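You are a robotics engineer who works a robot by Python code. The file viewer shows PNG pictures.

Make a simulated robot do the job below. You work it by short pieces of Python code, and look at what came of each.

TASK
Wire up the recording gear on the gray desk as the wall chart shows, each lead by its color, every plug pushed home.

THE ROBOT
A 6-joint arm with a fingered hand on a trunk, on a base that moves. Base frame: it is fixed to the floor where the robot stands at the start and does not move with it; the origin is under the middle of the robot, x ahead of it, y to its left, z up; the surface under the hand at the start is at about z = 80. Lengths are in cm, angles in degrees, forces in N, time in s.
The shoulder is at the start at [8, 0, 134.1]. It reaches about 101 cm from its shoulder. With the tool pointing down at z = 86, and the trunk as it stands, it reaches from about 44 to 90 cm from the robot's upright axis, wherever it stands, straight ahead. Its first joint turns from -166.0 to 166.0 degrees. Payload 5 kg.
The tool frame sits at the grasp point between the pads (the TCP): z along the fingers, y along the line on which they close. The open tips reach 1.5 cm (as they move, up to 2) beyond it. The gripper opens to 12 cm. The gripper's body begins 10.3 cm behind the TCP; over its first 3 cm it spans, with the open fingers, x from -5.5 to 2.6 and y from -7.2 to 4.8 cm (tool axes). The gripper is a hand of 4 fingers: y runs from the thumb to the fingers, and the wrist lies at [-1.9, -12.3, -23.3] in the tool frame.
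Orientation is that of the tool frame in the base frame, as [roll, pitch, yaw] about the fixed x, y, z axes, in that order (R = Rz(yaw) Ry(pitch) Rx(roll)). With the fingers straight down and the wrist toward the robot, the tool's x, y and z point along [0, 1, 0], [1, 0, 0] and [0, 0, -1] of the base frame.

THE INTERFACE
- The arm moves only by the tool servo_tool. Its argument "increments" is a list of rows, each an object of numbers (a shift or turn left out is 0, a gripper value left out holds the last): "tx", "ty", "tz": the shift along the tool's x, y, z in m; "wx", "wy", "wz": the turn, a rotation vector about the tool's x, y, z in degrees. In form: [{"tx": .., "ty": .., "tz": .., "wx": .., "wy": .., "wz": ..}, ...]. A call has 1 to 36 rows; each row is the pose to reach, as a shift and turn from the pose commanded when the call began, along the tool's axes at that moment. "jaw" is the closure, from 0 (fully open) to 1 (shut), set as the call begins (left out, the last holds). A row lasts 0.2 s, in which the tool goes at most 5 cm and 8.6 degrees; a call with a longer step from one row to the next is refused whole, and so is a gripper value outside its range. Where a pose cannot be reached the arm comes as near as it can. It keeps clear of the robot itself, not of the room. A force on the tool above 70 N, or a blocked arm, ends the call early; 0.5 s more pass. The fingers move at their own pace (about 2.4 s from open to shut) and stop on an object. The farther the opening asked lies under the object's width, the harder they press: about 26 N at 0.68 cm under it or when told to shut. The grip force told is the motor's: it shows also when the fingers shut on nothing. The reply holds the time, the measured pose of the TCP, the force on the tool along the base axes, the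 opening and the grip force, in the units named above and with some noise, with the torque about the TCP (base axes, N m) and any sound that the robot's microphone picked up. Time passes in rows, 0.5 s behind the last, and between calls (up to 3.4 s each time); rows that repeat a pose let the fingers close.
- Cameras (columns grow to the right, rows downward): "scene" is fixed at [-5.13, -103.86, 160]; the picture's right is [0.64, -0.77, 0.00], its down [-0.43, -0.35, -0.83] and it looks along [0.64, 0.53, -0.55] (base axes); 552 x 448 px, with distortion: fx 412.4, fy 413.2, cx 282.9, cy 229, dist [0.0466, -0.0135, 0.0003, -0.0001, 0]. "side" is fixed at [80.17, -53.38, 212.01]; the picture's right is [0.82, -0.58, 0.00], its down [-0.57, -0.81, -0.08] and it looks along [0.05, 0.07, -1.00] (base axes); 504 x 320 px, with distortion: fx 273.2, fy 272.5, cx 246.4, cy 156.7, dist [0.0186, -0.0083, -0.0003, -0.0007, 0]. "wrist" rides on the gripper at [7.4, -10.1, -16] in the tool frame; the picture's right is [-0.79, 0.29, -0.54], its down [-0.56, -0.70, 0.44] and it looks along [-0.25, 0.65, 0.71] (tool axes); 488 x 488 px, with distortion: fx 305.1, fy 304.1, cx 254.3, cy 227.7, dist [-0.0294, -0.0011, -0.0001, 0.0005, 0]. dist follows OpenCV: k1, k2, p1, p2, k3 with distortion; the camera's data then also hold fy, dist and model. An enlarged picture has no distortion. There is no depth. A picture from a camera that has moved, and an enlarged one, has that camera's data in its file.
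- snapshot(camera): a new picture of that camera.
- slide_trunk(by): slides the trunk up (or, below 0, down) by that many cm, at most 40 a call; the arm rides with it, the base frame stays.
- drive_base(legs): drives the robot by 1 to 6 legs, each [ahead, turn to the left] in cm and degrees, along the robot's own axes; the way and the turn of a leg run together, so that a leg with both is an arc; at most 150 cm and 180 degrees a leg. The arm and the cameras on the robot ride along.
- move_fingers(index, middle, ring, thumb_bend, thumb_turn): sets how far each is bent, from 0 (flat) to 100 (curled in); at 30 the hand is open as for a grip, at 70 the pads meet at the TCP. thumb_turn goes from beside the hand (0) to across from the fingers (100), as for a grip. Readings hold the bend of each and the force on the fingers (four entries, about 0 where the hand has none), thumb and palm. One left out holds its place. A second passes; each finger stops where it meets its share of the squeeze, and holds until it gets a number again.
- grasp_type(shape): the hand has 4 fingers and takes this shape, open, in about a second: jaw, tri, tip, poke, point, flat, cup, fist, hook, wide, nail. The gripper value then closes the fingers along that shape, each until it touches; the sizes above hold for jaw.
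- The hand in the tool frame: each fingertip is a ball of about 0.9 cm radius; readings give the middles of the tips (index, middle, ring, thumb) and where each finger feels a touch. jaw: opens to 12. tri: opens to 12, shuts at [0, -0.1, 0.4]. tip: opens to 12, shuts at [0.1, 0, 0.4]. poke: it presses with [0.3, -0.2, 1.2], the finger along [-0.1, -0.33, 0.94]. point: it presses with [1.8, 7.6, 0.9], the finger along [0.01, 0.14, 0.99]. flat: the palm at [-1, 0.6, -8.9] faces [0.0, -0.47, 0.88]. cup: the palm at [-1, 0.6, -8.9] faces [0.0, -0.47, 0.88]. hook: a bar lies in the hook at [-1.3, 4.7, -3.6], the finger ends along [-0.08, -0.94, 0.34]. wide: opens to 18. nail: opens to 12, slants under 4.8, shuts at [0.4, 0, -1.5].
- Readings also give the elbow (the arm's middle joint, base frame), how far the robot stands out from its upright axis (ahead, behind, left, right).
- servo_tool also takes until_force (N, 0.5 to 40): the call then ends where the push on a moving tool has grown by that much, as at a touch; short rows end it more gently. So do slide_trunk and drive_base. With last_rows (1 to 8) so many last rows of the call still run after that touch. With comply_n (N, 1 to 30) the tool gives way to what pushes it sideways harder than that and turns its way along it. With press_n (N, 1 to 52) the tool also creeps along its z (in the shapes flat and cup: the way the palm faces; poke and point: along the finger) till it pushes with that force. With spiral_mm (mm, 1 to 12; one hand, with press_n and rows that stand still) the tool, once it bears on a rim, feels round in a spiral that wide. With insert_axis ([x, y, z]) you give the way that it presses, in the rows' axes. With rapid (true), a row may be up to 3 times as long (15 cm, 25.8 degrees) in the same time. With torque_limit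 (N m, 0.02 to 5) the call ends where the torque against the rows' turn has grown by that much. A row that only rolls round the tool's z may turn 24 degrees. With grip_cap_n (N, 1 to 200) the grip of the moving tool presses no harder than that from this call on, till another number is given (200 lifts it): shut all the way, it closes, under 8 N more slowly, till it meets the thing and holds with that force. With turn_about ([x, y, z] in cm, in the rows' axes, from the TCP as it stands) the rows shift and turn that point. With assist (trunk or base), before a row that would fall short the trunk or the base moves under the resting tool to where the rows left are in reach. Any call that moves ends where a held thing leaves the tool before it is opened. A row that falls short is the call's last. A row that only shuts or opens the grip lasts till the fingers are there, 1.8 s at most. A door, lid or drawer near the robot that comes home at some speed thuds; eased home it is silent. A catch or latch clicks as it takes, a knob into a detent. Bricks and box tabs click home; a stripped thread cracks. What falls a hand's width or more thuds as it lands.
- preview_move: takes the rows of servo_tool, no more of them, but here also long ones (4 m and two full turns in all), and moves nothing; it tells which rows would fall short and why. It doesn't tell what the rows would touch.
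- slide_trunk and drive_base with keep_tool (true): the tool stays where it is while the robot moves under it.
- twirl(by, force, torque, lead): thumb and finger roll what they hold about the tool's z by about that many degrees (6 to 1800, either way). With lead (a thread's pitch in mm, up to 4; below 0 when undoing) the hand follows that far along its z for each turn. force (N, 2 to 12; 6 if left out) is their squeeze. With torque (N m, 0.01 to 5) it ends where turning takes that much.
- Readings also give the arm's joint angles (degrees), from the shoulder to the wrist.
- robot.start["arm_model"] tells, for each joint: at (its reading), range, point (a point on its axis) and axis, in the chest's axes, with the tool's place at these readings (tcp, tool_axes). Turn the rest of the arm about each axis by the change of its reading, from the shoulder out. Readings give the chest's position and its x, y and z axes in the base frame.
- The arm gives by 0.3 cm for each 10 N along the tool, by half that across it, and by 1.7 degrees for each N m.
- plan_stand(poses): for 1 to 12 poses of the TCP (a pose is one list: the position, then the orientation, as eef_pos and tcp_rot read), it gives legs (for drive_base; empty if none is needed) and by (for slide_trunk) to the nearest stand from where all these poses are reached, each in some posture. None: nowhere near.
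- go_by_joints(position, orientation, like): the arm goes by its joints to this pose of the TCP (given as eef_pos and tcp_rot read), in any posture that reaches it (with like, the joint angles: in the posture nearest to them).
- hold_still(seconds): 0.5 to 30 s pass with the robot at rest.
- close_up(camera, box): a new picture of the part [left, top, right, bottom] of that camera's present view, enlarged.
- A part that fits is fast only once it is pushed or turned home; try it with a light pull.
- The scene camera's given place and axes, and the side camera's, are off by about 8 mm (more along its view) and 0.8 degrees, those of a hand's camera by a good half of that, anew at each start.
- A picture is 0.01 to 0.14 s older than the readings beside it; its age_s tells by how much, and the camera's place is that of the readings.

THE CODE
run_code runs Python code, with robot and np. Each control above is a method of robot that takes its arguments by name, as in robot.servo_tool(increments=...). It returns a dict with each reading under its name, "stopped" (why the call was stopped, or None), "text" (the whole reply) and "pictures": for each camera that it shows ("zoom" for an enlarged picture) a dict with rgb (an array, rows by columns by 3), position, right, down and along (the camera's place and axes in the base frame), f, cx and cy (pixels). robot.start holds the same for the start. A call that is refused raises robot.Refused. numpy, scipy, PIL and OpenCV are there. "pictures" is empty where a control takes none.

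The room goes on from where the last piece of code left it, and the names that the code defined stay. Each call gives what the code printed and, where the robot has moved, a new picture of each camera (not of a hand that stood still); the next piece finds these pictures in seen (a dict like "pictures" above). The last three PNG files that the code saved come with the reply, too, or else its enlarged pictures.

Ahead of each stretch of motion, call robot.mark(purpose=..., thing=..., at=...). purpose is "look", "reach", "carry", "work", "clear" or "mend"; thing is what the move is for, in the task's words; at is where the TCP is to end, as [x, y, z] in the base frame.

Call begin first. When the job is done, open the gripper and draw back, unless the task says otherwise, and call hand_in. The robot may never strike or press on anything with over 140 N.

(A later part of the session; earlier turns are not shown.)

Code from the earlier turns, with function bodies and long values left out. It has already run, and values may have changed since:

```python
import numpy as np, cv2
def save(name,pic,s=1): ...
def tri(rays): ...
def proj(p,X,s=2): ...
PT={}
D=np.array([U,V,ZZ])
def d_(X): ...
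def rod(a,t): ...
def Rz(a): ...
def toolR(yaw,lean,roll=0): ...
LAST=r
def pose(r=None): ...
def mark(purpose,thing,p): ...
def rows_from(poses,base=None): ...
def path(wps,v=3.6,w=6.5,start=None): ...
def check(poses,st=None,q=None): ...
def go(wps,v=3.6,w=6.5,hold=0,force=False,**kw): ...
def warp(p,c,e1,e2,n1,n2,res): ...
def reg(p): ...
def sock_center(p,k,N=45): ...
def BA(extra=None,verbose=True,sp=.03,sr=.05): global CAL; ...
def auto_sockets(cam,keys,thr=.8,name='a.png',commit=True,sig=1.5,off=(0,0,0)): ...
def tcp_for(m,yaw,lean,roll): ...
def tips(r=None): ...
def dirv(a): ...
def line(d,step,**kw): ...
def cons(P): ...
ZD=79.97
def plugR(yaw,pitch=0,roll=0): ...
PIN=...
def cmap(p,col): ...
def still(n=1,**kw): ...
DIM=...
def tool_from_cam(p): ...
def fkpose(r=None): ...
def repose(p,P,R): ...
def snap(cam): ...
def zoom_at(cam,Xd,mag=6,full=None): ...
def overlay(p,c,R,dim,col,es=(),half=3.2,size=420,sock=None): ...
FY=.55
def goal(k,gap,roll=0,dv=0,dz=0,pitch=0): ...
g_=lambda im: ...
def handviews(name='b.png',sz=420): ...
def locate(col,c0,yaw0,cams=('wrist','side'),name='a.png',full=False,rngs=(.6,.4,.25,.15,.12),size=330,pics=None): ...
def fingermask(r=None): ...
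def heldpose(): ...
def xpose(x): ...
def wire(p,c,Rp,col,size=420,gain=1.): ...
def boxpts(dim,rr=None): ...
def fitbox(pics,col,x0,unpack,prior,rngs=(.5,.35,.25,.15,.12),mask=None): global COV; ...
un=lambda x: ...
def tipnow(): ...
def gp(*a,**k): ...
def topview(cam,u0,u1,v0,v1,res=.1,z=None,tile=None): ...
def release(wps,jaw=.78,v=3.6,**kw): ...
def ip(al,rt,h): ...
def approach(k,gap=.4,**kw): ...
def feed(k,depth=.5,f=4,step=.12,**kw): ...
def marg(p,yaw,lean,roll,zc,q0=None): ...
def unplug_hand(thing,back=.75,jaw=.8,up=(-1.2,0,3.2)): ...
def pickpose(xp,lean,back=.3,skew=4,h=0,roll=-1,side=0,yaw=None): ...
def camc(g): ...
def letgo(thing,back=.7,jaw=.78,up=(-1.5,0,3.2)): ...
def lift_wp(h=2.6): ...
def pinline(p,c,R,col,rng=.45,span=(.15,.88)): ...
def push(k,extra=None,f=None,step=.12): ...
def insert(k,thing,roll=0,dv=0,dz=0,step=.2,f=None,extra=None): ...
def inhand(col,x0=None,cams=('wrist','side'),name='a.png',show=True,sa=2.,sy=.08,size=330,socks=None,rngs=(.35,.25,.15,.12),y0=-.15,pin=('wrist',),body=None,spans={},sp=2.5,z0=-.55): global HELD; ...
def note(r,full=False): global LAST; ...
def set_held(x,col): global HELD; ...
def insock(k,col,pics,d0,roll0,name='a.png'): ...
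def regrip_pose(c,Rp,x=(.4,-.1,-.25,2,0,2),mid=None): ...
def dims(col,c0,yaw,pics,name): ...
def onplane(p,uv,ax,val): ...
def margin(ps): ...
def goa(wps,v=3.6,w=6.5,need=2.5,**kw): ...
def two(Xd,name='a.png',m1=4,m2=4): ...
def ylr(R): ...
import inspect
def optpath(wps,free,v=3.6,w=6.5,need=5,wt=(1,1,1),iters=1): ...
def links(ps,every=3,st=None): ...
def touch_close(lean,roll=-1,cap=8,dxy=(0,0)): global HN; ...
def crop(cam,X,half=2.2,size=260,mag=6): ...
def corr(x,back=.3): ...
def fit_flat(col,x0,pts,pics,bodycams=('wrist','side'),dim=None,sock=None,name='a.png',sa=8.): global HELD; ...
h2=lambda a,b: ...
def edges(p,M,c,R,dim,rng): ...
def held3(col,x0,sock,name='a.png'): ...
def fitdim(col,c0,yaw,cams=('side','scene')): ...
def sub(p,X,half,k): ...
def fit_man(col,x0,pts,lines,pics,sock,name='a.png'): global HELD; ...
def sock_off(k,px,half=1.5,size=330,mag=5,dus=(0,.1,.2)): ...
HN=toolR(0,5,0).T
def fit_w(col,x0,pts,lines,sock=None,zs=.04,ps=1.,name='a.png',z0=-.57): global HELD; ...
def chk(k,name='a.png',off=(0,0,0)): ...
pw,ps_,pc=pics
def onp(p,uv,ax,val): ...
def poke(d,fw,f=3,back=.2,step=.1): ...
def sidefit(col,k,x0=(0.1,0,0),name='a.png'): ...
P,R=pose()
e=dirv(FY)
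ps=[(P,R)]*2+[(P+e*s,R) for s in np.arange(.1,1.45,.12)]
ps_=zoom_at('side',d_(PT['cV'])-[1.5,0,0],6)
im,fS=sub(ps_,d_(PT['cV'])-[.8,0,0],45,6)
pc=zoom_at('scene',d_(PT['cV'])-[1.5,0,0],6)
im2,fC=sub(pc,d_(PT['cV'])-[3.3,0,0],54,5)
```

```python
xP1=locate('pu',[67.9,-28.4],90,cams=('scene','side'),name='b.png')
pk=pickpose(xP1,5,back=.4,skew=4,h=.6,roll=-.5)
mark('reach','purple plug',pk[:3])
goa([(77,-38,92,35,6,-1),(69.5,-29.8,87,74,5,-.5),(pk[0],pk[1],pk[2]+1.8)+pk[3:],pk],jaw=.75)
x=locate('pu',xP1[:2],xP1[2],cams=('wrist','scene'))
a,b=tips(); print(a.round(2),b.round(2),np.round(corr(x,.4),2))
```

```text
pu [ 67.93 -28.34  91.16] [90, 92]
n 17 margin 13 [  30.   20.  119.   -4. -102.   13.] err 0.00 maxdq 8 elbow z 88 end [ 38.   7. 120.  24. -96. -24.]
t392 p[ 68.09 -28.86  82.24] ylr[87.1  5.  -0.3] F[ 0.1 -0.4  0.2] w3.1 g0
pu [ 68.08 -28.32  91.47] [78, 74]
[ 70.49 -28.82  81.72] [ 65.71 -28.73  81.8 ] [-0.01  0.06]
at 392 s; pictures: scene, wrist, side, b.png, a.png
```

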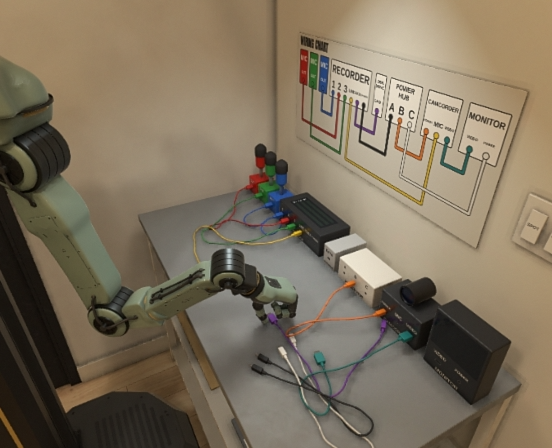

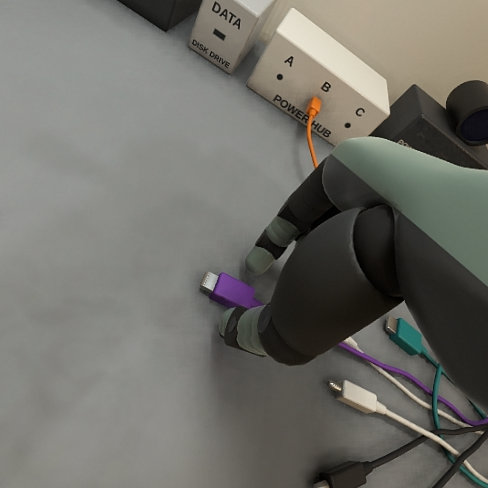

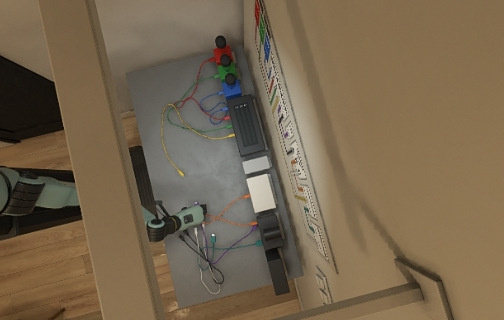

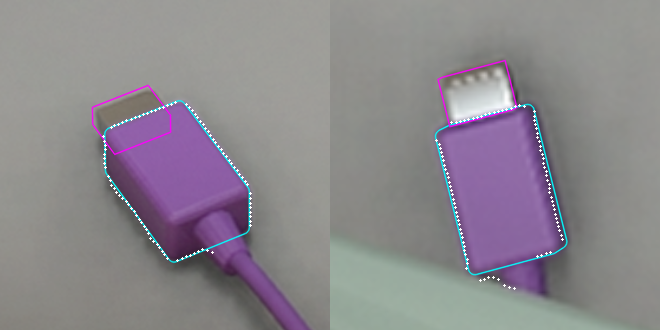

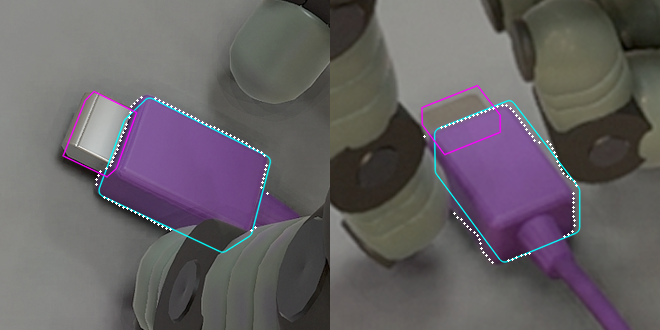

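```python
def touch_close(lean,roll=-1,cap=9,dxy=(0,0),press=5.,dz=-1.1):
    global HN
    r=line([dxy[0],dxy[1],dz],.22,until_force=2.5); a,b=tips(); print('tips',a.round(2),b.round(2))
    if min(a[2],b[2])>ZD+1.4: print('HIGH'); return False
    r=still(6,jaw=1,grip_cap_n=cap,press_n=press); HN=toolR(0,lean,roll).T
    return r['gripper_width']>.25
BOXW=[170.,225.,292.,347.]
def wz(): return robot.close_up(camera='wrist',box=BOXW)['pictures']['zoom']['rgb']
def ref():
    global REF; REF=wz()
def cmpw(name='c.png'):
    a=g_(REF); b=g_(wz()); ga=cv2.cvtColor(a,cv2.COLOR_RGB2GRAY); e=cv2.Canny(cv2.GaussianBlur(a,(0,0),1.2),20,45); o=b.copy(); o[e>0]=(255,255,0); save(name,np.hstack([a,o]))
ok=touch_close(5,-.5)
if ok:
    x=inhand('pu',[.4,-.12,-.55,3,0,3],cams=('wrist','scene'),pin=(),body=('wrist',),sp=.7); ref(); print(LAST['finger forces'])
```

```text
t393 p[ 67.9  -28.83  81.45] ylr[87.1  5.  -0.3] F[0.6 0.6 0.3] w3.1 g0 STOP:force | touch: [-, -, -, [-0.38, -2.82, 1.45]]
tips [ 70.29 -28.79  80.93] [ 65.51 -28.7   81.01]
t396 p[ 67.88 -28.85  81.43] ylr[87.2  5.  -0.4] F[0.1 0.1 4.3] w1.4 g8 | touch: [[0.25, 1.09, 0.62], -, -, [0.08, -1.18, 0.75]]
inhand [ 0.55 -0.04 -0.36  3.73 -0.05  2.91] line [3.4 2.7] n [41] ypr [90.9 -0.   3. ]  pinres []
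[8.4, 0.1, 0.0, 0.1, 10.7, 0.0]
at 396 s; pictures: scene, wrist, side, a.png
```

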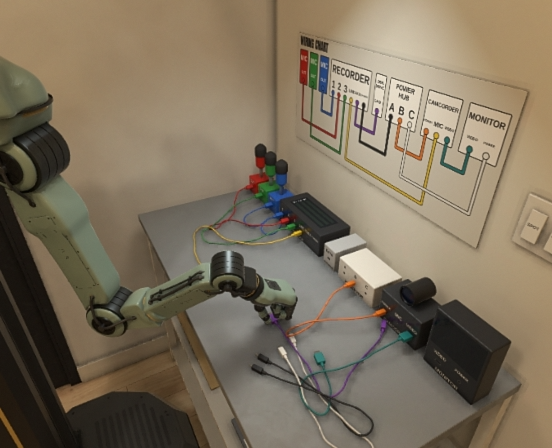

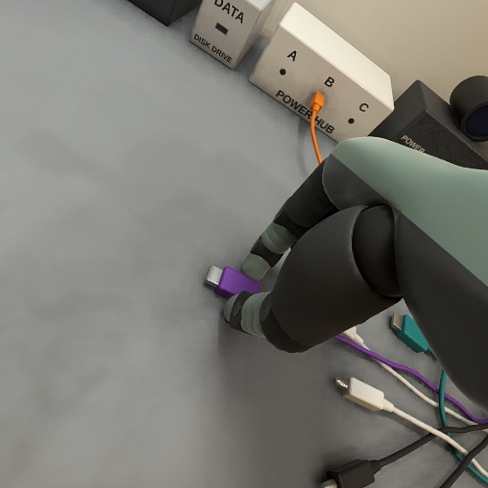

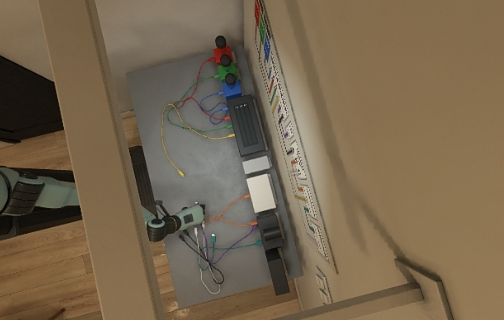

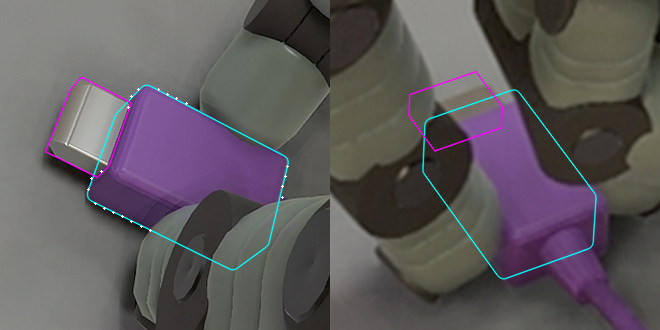

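```python
W=[(67.5,-29,85.5,86,7,0),(66.5,-31,96,72,18,0),(70,-37,110,50,40,0),(76,-42,125,32,60,0),(78,-43,137,25,72,0),(79,-42,148,22,78,0)]
W=optpath(W,[1,2,3,4,5],wt=(.6,1,1)); print(np.round(W,1))
links(path(W),5)
mark('carry','purple lead, out of the tangle',W[-1][:3])
go(W,grip_cap_n=200)
two([78,-44,88],'a.png',2.5,3); cmpw()
```

```text
[[ 67.5 -29.   85.5  86.    7.    0. ]
 [ 66.5 -31.   96.   68.6  19.2  -5.8]
 [ 70.  -37.  110.   49.4  43.3  -4.1]
 [ 76.  -42.  125.   32.1  60.   -0. ]
 [ 78.  -43.  137.   25.   72.    0. ]
 [ 79.  -42.  148.   22.   78.   -0. ]]
0 [ 68. -29.  82.] [87.  5. -0.] [ 39.   7. 120.  24. -97. -24.] elb [ 32. -14.  88.] wr [ 55. -32. 105.] cam [ 58. -22.  99.]
5 [ 67. -31.  97.] [68. 20. -6.] [  47.   16.  133.   34. -109.    4.] elb [ 35. -19.  90.] wr [ 49. -35. 116.] cam [ 56. -25. 113.]
10 [ 70. -37. 111.] [48. 45. -4.] [  55.   32.  127.   46. -108.   38.] elb [ 39. -29.  95.] wr [ 49. -42. 125.] cam [ 58. -34. 127.]
15 [ 76. -42. 127.] [31. 62. -0.] [  52.   48.  121.   40. -104.   65.] elb [ 45. -35. 104.] wr [ 52. -43. 136.] cam [ 62. -39. 141.]
20 [ 79. -43. 144.] [23. 77.  0.] [  49.   65.  116.   34. -101.   82.] elb [ 50. -38. 114.] wr [ 53. -40. 148.] cam [ 62. -39. 155.]
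22 [ 79. -42. 148.] [22. 78.  0.] [  48.   69.  114.   32. -102.   84.] elb [ 52. -38. 117.] wr [ 53. -39. 151.] cam [ 62. -38. 159.]
n 23 margin 4 [  51.   22.  131.   40. -111.   18.] err 0.01 maxdq 7 elbow z 88 end [  48.   69.  114.   32. -102.   84.]
t401 p[ 78.8  -42.06 147.9 ] ylr[21.9 78.2  0. ] F[ 0.5  0.1 -0.5] w1.2 g26 | touch: [[0.39, 1.03, 0.5], -, -, [0.28, -0.81, 0.46]]
at 403 s; pictures: scene, wrist, side, a.png, c.png
```

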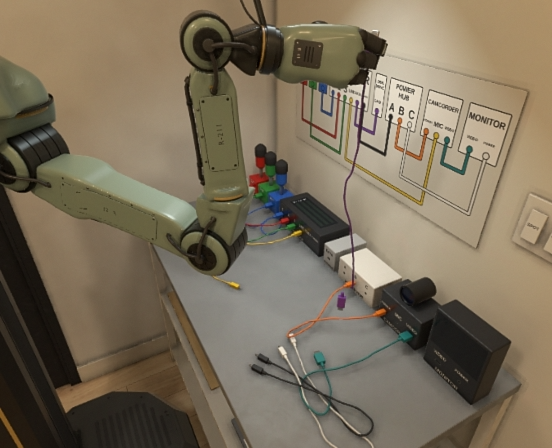

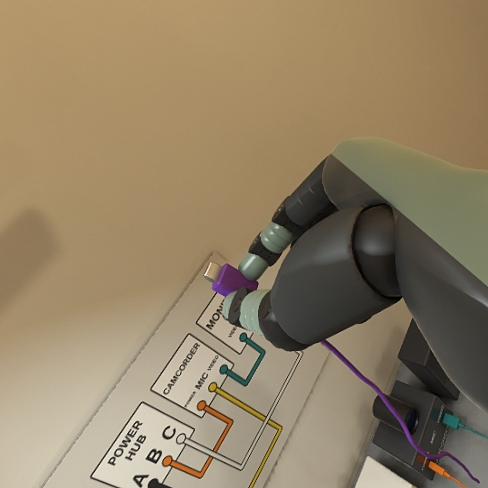

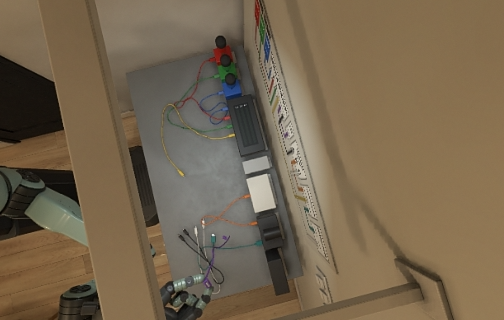

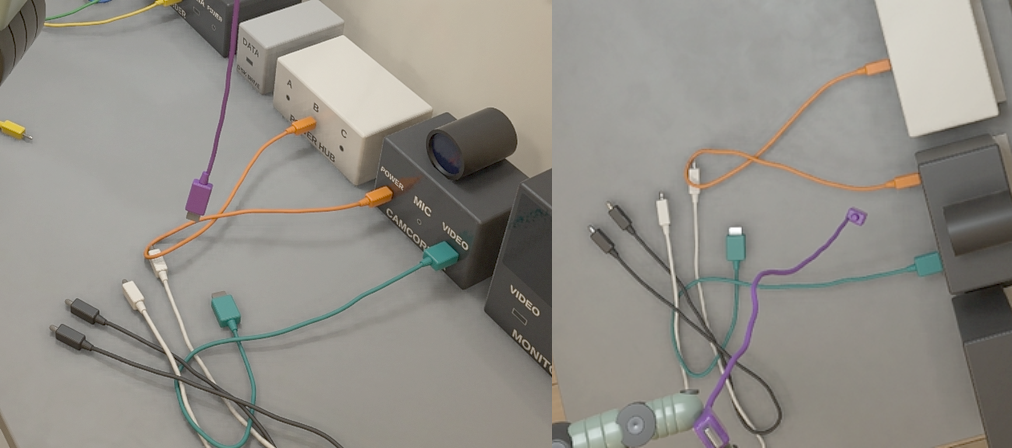

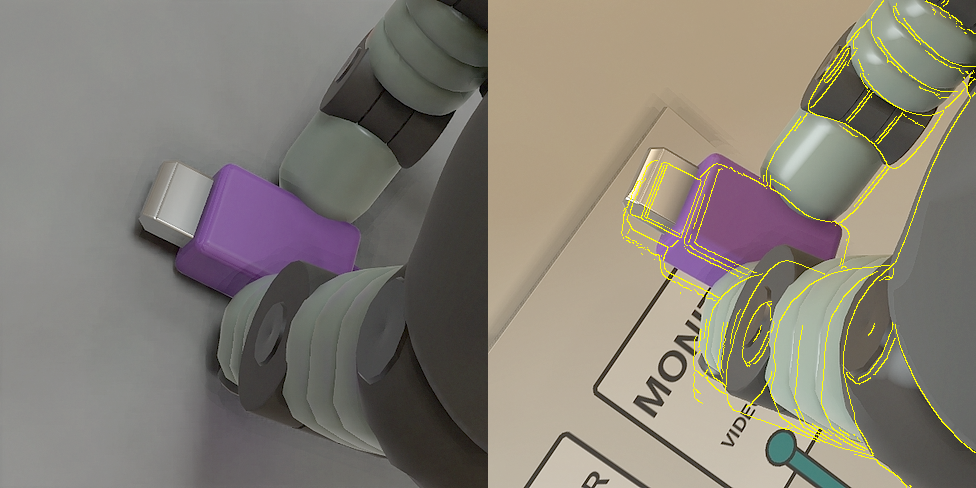

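```python
a=zoom_at('side',[80,-42,93],5); b=zoom_at('scene',[80,-42,93],5)
save('a.png',np.hstack([g_(cv2.resize(a['rgb'],(706,448))),g_(b['rgb'])]))
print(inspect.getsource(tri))
```

```text
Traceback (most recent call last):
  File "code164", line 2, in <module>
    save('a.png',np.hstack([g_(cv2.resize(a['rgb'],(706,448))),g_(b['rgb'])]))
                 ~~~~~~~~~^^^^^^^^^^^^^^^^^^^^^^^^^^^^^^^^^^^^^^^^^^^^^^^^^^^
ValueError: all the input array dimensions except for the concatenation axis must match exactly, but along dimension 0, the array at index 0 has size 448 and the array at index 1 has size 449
at 408 s; pictures: 978_zoom.png, 980_zoom.png
```

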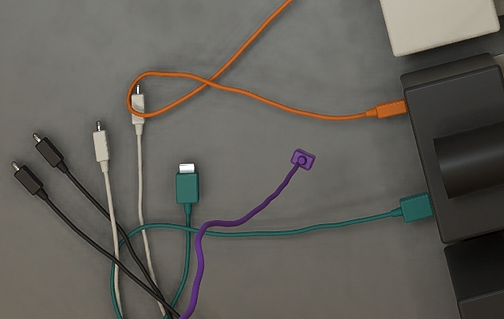

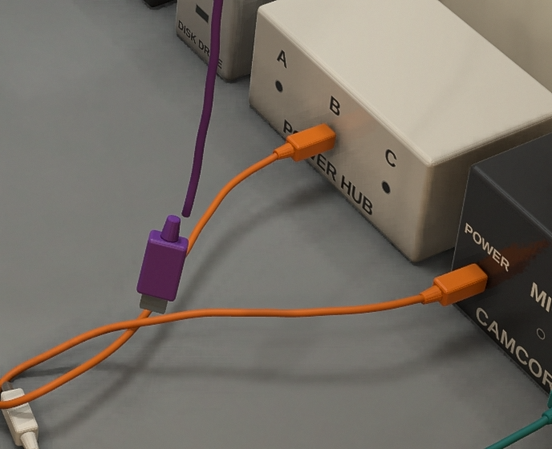

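```python
x=inhand('pu',HELD['x'],cams=('wrist',),pin=(),body=('wrist',),sp=.7,show=False,z0=-.45)
gD=goal('dD',1.6,roll=0); print(np.round(gD,1))
W=[(81,-28,147,8,82,0),(83,-13,143,-4,82,0),(83,-10.5,136.5,-5,80,0),(79,-12,130,-5,76,0),(73,-15,121,0,68,0),(68.5,-20,111,10,56,0),(72,-24,101,14,40,0),(81,-21,91,8,20,0),(gD[0]-1.5,gD[1]-.3,gD[2]+.6)+gD[3:],gD]
W=optpath(W,[0,1,2,3,4,5,6,7],wt=(1,1,1),need=3); print(np.round(W,1)); check(path(W)); links(path(W),4)
```

```text
inhand [ 0.51 -0.09 -0.45 -0.73 -0.13  4.44] line [0.4 4.1] n [48] ypr [19.3 73.   7.4]  pinres []
[ 89.  -16.1  84.2   1.3   5.1  -4.9]
[[ 81.  -28.  147.    7.8  83.6  -1.1]
 [ 83.  -13.  143.   -4.   82.    0. ]
 [ 83.  -10.5 136.5  -4.5  79.8   0.1]
 [ 79.  -12.  130.   -5.   75.5   0.3]
 [ 73.  -15.  121.  -13.4  62.5  -2.4]
 [ 68.5 -20.  111.  -15.5  46.3 -13.4]
 [ 72.  -24.  101.   10.6  34.8  -0.5]
 [ 81.  -21.   91.    8.1  20.    0. ]
 [ 87.5 -16.4  84.8   1.3   5.1  -4.9]
 [ 89.  -16.1  84.2   1.3   5.1  -4.9]]
n 34 margin -0 [   5.   15.  147.  -38. -111.   63.] err 0.01 maxdq 12 elbow z 89 end [  -6.   36.   76.  -44. -105.   82.]
0 [ 79. -41. 148.] [21. 79. -0.] [  47.   68.  116.   30. -103.   85.] elb [ 52. -37. 116.] wr [ 53. -38. 151.] cam [ 62. -37. 158.]
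4 [ 81. -28. 147.] [ 8. 84. -1.] [  19.   64.  131.  -11. -110.   82.] elb [ 61. -21. 114.] wr [ 56. -19. 147.] cam [ 65. -20. 156.]
8 [ 83. -14. 144.] [-3. 82. -0.] [ -12.   60.  128.  -54. -101.   78.] elb [ 61.  -1. 111.] wr [ 60.  -1. 145.] cam [ 69.  -3. 153.]
12 [ 81. -11. 132.] [-5. 77.  0.] [ -18.   45.  135.  -61. -100.   83.] elb [ 55.   1. 101.] wr [ 59.   3. 135.] cam [ 67.  -0. 143.]
16 [ 73. -15. 121.] [-13.  62.  -2.] [ -20.   33.  143.  -73. -109.   74.] elb [49.  0. 96.] wr [ 55.   2. 129.] cam [ 65.  -2. 134.]
20 [ 69. -21. 109.] [-13.  44. -12.] [ -12.   19.  144.  -70. -111.   67.] elb [41. -5. 90.] wr [ 55.  -2. 122.] cam [ 66.  -6. 123.]
24 [ 71. -24. 103.] [ 9. 37. -2.] [  10.   14.  145.  -28. -111.   62.] elb [ 39. -11.  89.] wr [ 54. -14. 120.] cam [ 66. -14. 120.]
28 [ 80. -22.  92.] [ 9. 22.  0.] [   4.   19.  119.  -33. -106.   67.] elb [ 42. -10.  90.] wr [ 68. -11. 113.] cam [ 79. -11. 110.]
32 [ 88. -16.  85.] [ 1.  5. -5.] [  -6.   35.   79.  -44. -106.   81.] elb [51. -6. 96.] wr [ 84.  -2. 106.] cam [ 94.  -5. 100.]
33 [ 89. -16.  84.] [ 1.  5. -5.] [  -6.   36.   76.  -44. -105.   82.] elb [52. -6. 97.] wr [ 85.  -2. 106.] cam [ 95.  -4. 100.]
at 412 s; pictures: 982_zoom.png
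```

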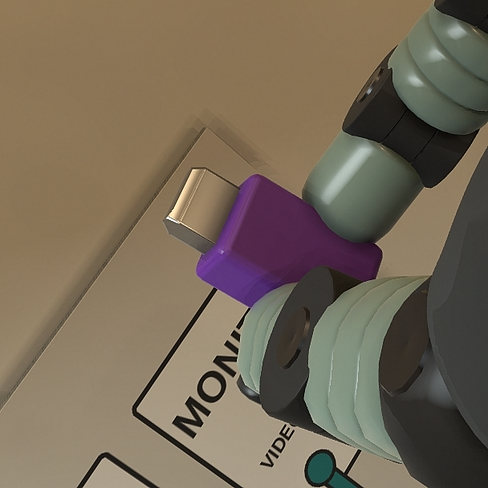

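```python
W=[(81,-28,147,8,82,0),(83,-13,143,-4,82,0),(83,-10.5,136.5,-5,80,0),(79.5,-12,130,-5,75,0),(75,-15,121,-2,62,0),(73,-21,111,8,48,0),(76,-25,101,12,32,0),(82,-21,91,8,18,-2),(gD[0]-1.5,gD[1]-.3,gD[2]+.6)+gD[3:],gD]
W=optpath(W,[4,5,6,7],wt=(1,1,1),need=3); print(np.round(W[4:8],1))
mark('carry','purple plug to disk drive DATA',gD[:3])
go(W,hold=1)
cmpw('c.png'); save('a.png',topview('scene',55,96,-45,5,res=.06))
```

```text
[[ 75.  -15.  121.   -8.1  60.8  -2.4]
 [ 73.  -21.  111.   -4.4  44.6  -9.9]
 [ 76.  -25.  101.   11.4  31.8  -0.4]
 [ 82.  -21.   91.    8.   18.   -2. ]]
n 32 margin 2 [  19.   66.  131.  -12. -113.   82.] err 0.01 maxdq 13 elbow z 91 end [  -6.   36.   76.  -44. -105.   82.]
t419 p[ 89.11 -16.23  84.17] ylr[ 1.6  5.  -4.9] F[-0.2  0.7  0.4] w1.3 g26 | touch: [[0.18, 0.93, 0.42], -, -, [0.11, -0.77, 0.31]]
at 419 s; pictures: scene, wrist, side, c.png, a.png
```

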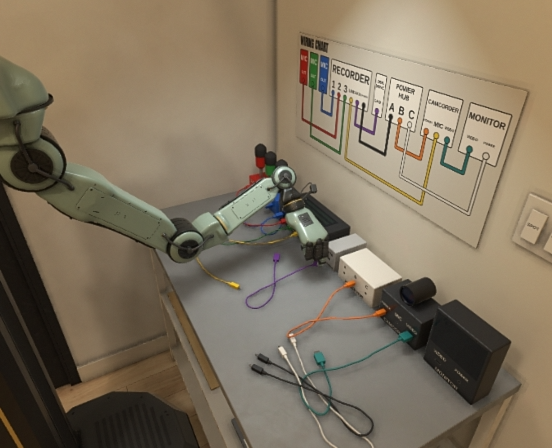

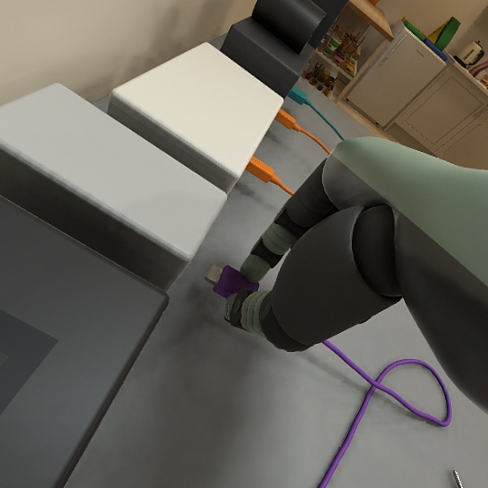

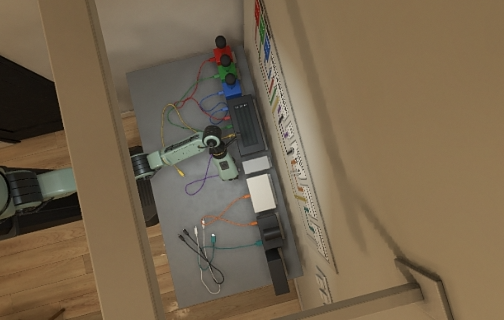

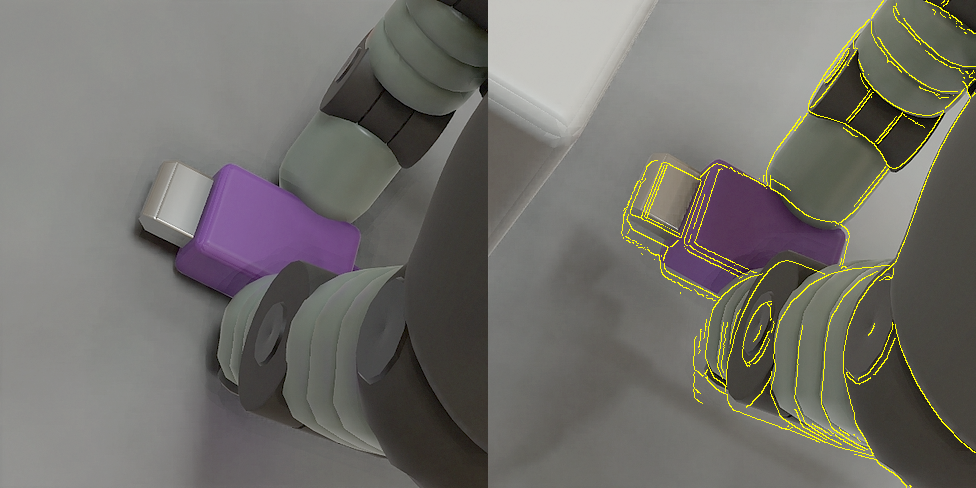

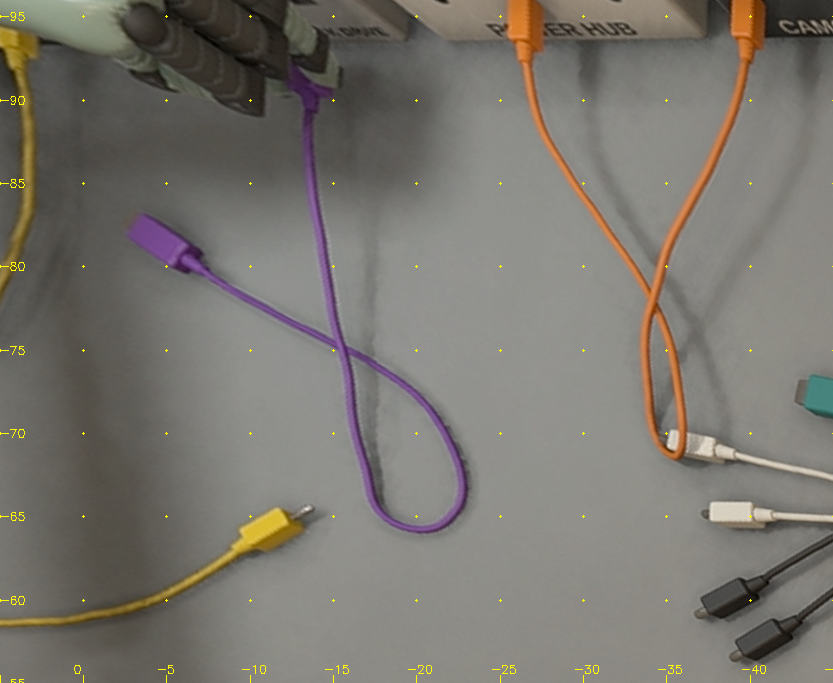

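```python
set_held([.5,-.1,-.45,1.5,0,3.5],'pu')
def views(k,back=1.2):
    global pw,ps_,pc,fS,fC
    T=tipnow(); S_=d_(PT[k]); mid=(T+S_)/2
    pw=zoom_at('wrist',T-[1,0,0],4); ps_=zoom_at('side',mid,6); pc=zoom_at('scene',mid,6)
    im,fS=sub(ps_,mid-[.6,0,0],36,9); im2,fC=sub(pc,mid-[1.6,0,0],72,4.5 if False else 5)
    c,Rp=heldpose(); col=HELD['col']
    save('b.png',im); save('c.png',im2)
    save('a.png',np.hstack([overlay(q,c,Rp,DIM[col],col,size=420,sock=k,half=2.9) for q in (pw,ps_,pc)]))
    print('tip-sock',(T-S_).round(2))
views('dD')
```

```text
tip-sock [-1.61  0.02 -0.02]
at 419 s; pictures: b.png, c.png, a.png
```

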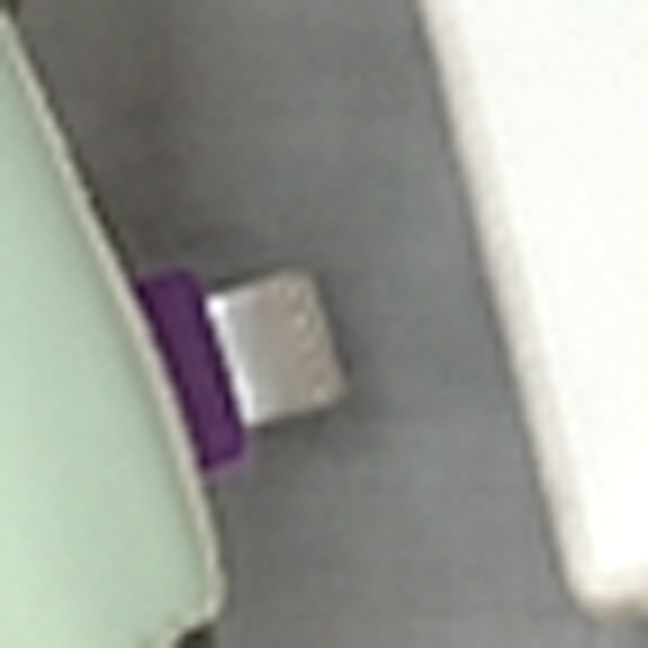

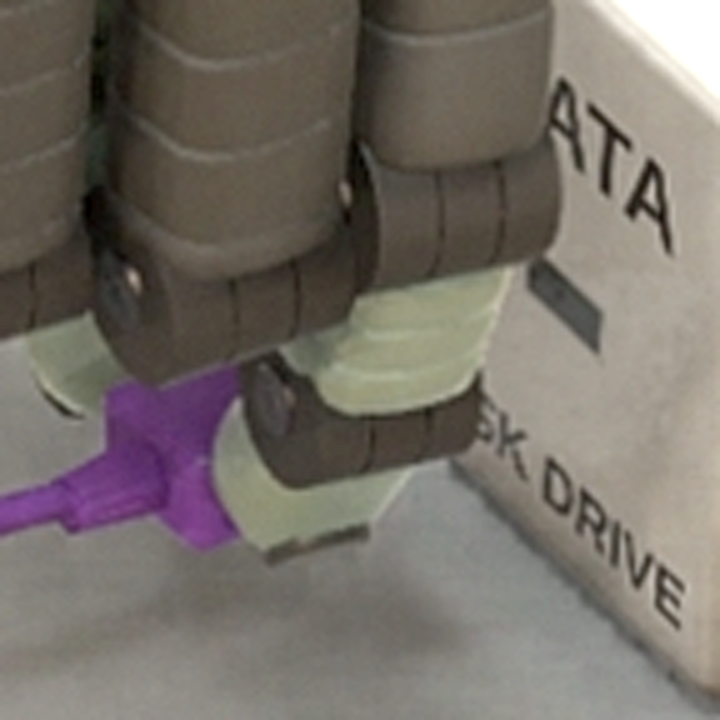

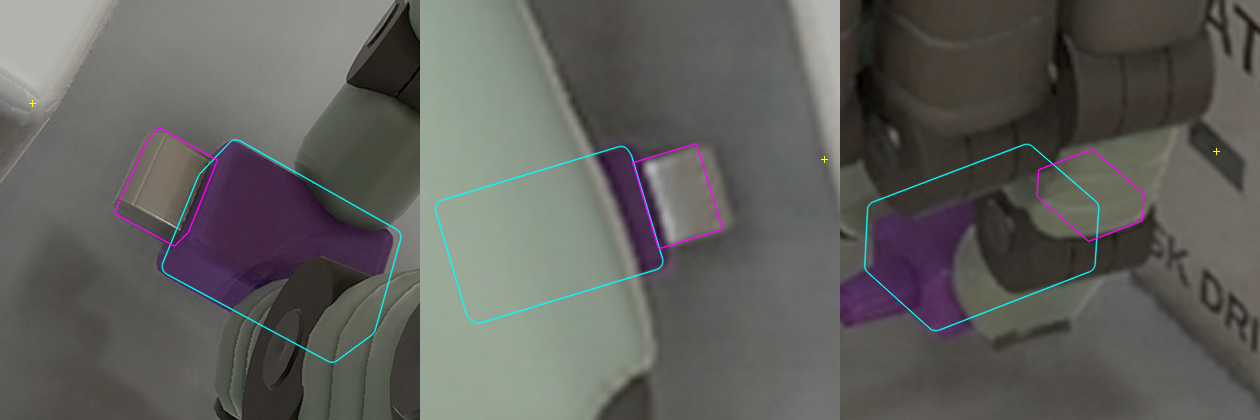

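```python
def fixedcalc(k,pinL,pinR,front,face,ztop,sockpx,botedge,rearedge):
    col=HELD['col']; Lq,Wq,Hq=DIM[col]; z=83.45
    A=onp(ps_,fS(*pinL),2,z); B=onp(ps_,fS(*pinR),2,z); vc=(A[1]+B[1])/2
    Fs=[onp(ps_,fS(*q),2,z+.5) for q in front]; yaw=np.degrees(np.arctan2(-(Fs[0][0]-Fs[1][0]),Fs[0][1]-Fs[1][1])); uf=np.interp(vc,[Fs[1][1],Fs[0][1]],[Fs[1][0],Fs[0][0]])
    Q=[onp(ps_,fS(*q),2,ztop) for q in face]; uface=np.interp(d_(PT[k])[1],[Q[1][1],Q[0][1]],[Q[1][0],Q[0][0]])
    uv=proj(pc,np.array([d_(PT[k])])@D,1)[0] if sockpx is None else fC(*sockpx); S_=onp(pc,uv,0,uface)
    vr=vc-np.sin(np.radians(yaw))*(Lq+.2)
    zs=[onp(pc,fC(*botedge),1,vr-Wq/2+.045)[2]+Hq/2-.045,onp(pc,fC(*rearedge),0,uf-Lq+.045)[2]+Hq/2-.045]
    print('pin w %.2f vc %.2f yaw %.1f front u %.2f | face u %.2f sock %s (PT %s) | rear axis z %s'%(abs(A[1]-B[1]),vc,yaw,uf,uface,S_.round(2),d_(PT[k]).round(2),np.round(zs,2)))
    print('gap %.2f dv %.2f dz %s'%(uface-uf-PIN[col][0],vc-S_[1],np.round(np.array(zs)-S_[2],2)))
fixedcalc('dD',(255,281),(292,416),[(203,290),(246,445)],[(420,10),(566,580)],86.5,(564,306),(222,545),(178,532))
```

```text
pin w 1.23 vc -16.28 yaw 1.9 front u 91.31 | face u 93.74 sock [ 93.74 -16.18  83.28] (PT [ 93.68 -16.24  83.44]) | rear axis z [83.15 83.28]
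gap 1.53 dv -0.10 dz [-0.14 -0.  ]
at 419 s; pictures: none, as the robot has not moved
```

```python
def feed2(gap,dv,dz,dyaw=0,depth=.55,f=4,dpitch=0):
    P,R=pose(); e=dirv(FY); T=tipnow(); Rd=Rz(dyaw)@rod(dirv(FY+90),np.radians(-dpitch)); d=np.array([0,dv,dz])
    P1=T+Rd@(P-T)+d; R1=Rd@R
    ss=list(np.linspace(0,gap-.25,max(2,int(gap/.35))+1)[1:])+list(np.arange(gap-.13,gap+depth+.01,.11))
    return note(robot.servo_tool(increments=rows_from([(P1+e*s,R1) for s in ss]),until_force=f))
def depth_side(k):
    col=HELD['col']; p=zoom_at('side',d_(PT[k])-[1.5,0,0],6); im,_=sub(p,d_(PT[k])-[.8,0,0],45,5)
    q=zoom_at('scene',d_(PT[k])-[1.5,0,0],6); im2,_=sub(q,d_(PT[k])-[2.5,0,0],75,3); save('a.png',np.hstack([im,im2]))
mark('work','purple plug into disk drive DATA',goal('dD',-.9)[:3])
r=feed2(1.53,.1,.05,dyaw=-1); print('tip-sock',(tipnow()-d_(PT['dD'])).round(2)); depth_side('dD')
```

```text
t422 p[ 90.93 -15.91  84.23] ylr[ 0.6  5.  -4.9] F[-0.4 -0.  -0.1] w1.3 g26 STOP:force | touch: [[0.06, 1.03, 0.39], -, -, [-0.02, -0.81, 0.29]]
tip-sock [0.21 0.28 0.04]
at 422 s; pictures: scene, wrist, side, a.png
```

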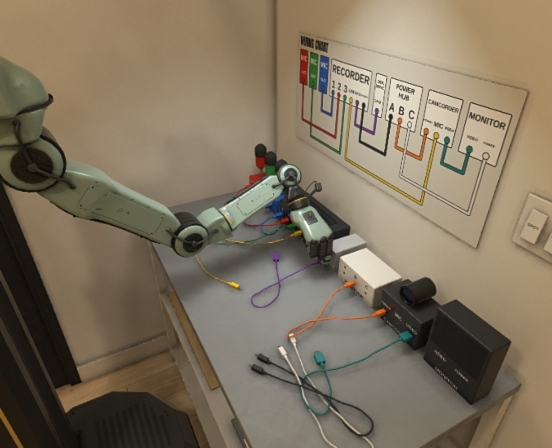

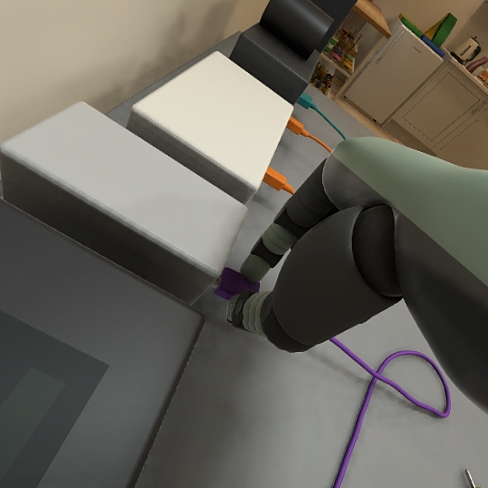

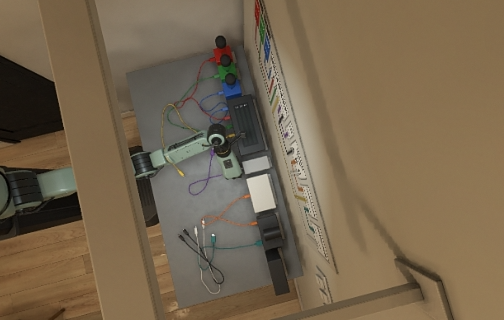

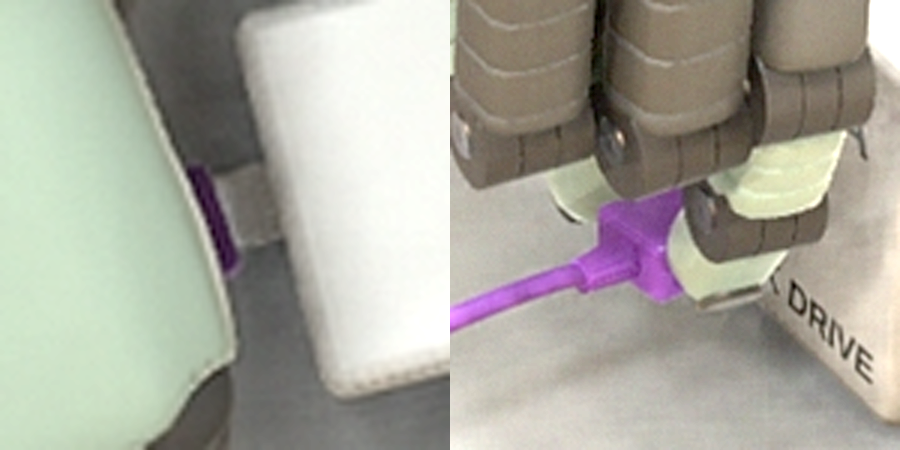

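```python
views('dD'); cmpw('a.png')
```

```text
tip-sock [0.21 0.28 0.04]
at 422 s; pictures: b.png, c.png, a.png
```

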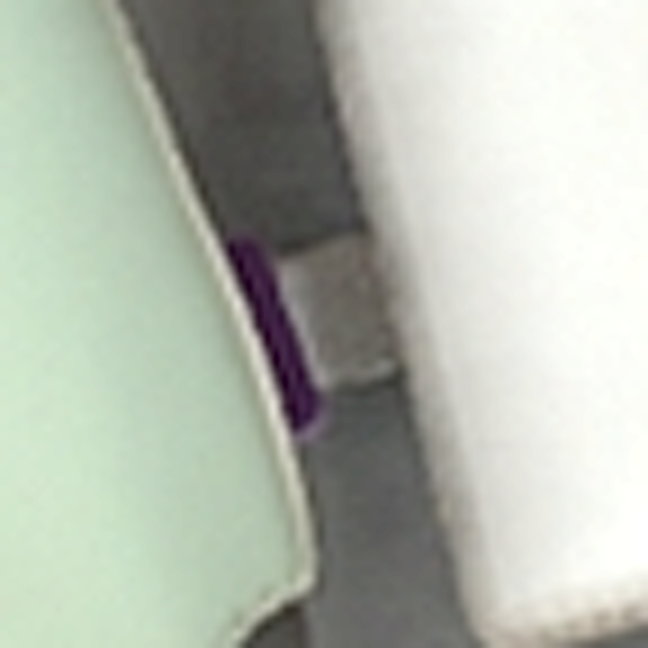

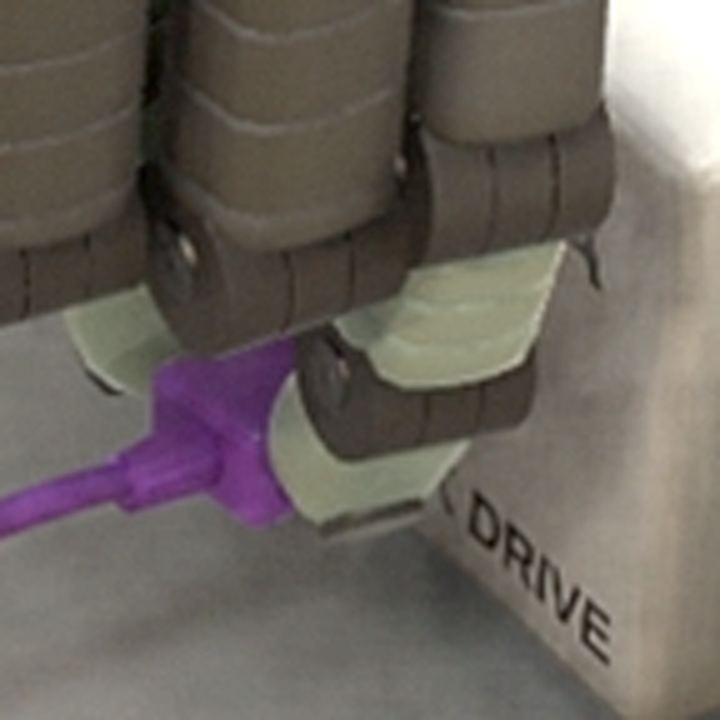

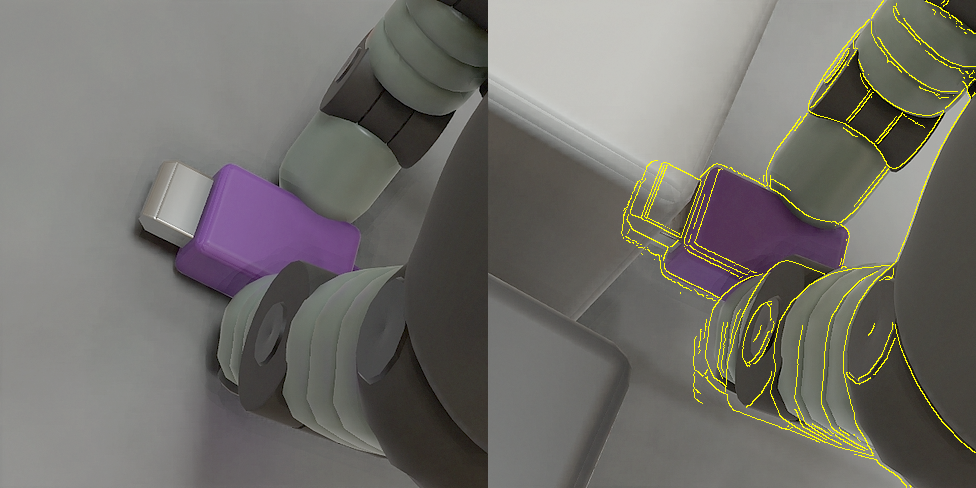

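```python
def push2(dist,f=15,dyaw=0,dv=0,dz=0,step=.12,**kw):
    P,R=pose(); e=dirv(FY); T=tipnow(); ps=[]
    for i,s in enumerate(np.arange(step,dist+.01,step)):
        k=min(1,(i+1)/2); Rd=Rz(dyaw*k); ps.append((T+Rd@(P-T)+np.array([0,dv,dz])*k+e*s,Rd@R))
    return note(robot.servo_tool(increments=rows_from(ps),until_force=f,**kw))
r=push2(1.5,f=15,dyaw=-2.5); print('tip-sock',(tipnow()-d_(PT['dD'])).round(2)); depth_side('dD')
```

```text
t424 p[ 90.95 -15.93  84.21] ylr[-2.3  4.5 -5. ] F[-6.5 -1.4  1.5] w1.3 g26 STOP:force | touch: [[0.09, 0.98, 0.41], -, -, [-0.15, -0.81, 0.32]]
tip-sock [ 0.22  0.11 -0.01]
at 424 s; pictures: scene, wrist, side, a.png
```

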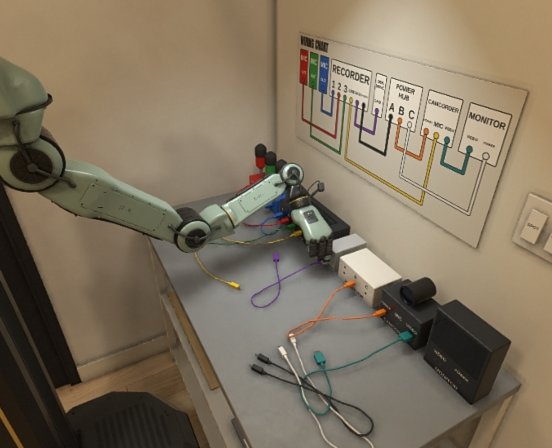

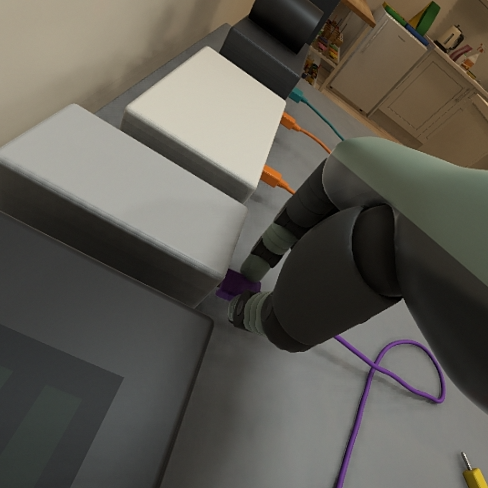

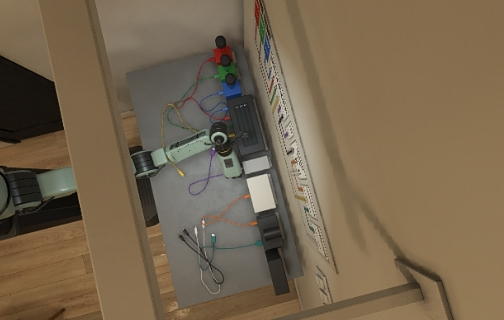

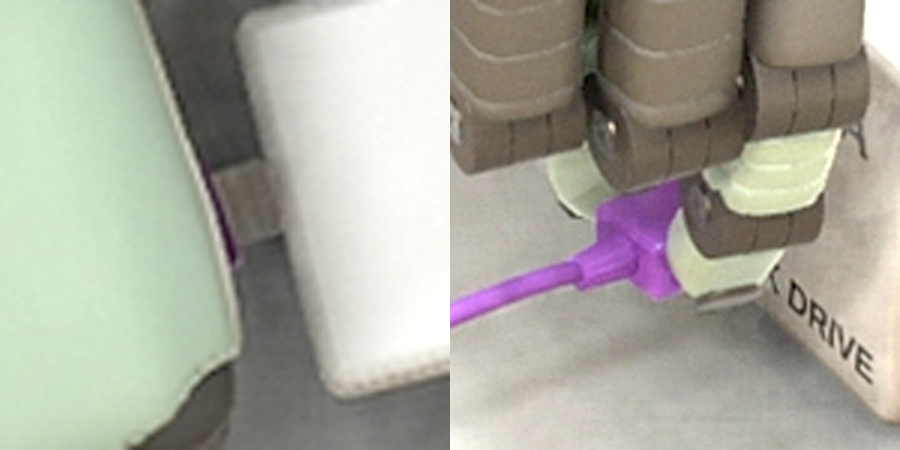

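```python
mark('mend','purple plug at disk drive DATA',pose()[0]-[.6,0,0])
r=line(-dirv(FY)*.7,.25,hold=1)
views('dD'); cmpw('a.png')
q=zoom_at('side',d_(PT['dD']),6); im,fD=sub(q,d_(PT['dD'])-[.5,0,0],50,8); save('b.png',im)
```

```text
t425 p[ 90.65 -15.83  84.17] ylr[-1.8  5.3 -4.8] F[-0.1 -0.1 -0.2] w1.2 g26 | touch: [[0.14, 0.88, 0.46], -, -, [0.22, -0.91, 0.46]]
tip-sock [-0.07  0.24 -0.01]
at 425 s; pictures: scene, wrist, side, c.png, a.png, b.png
```

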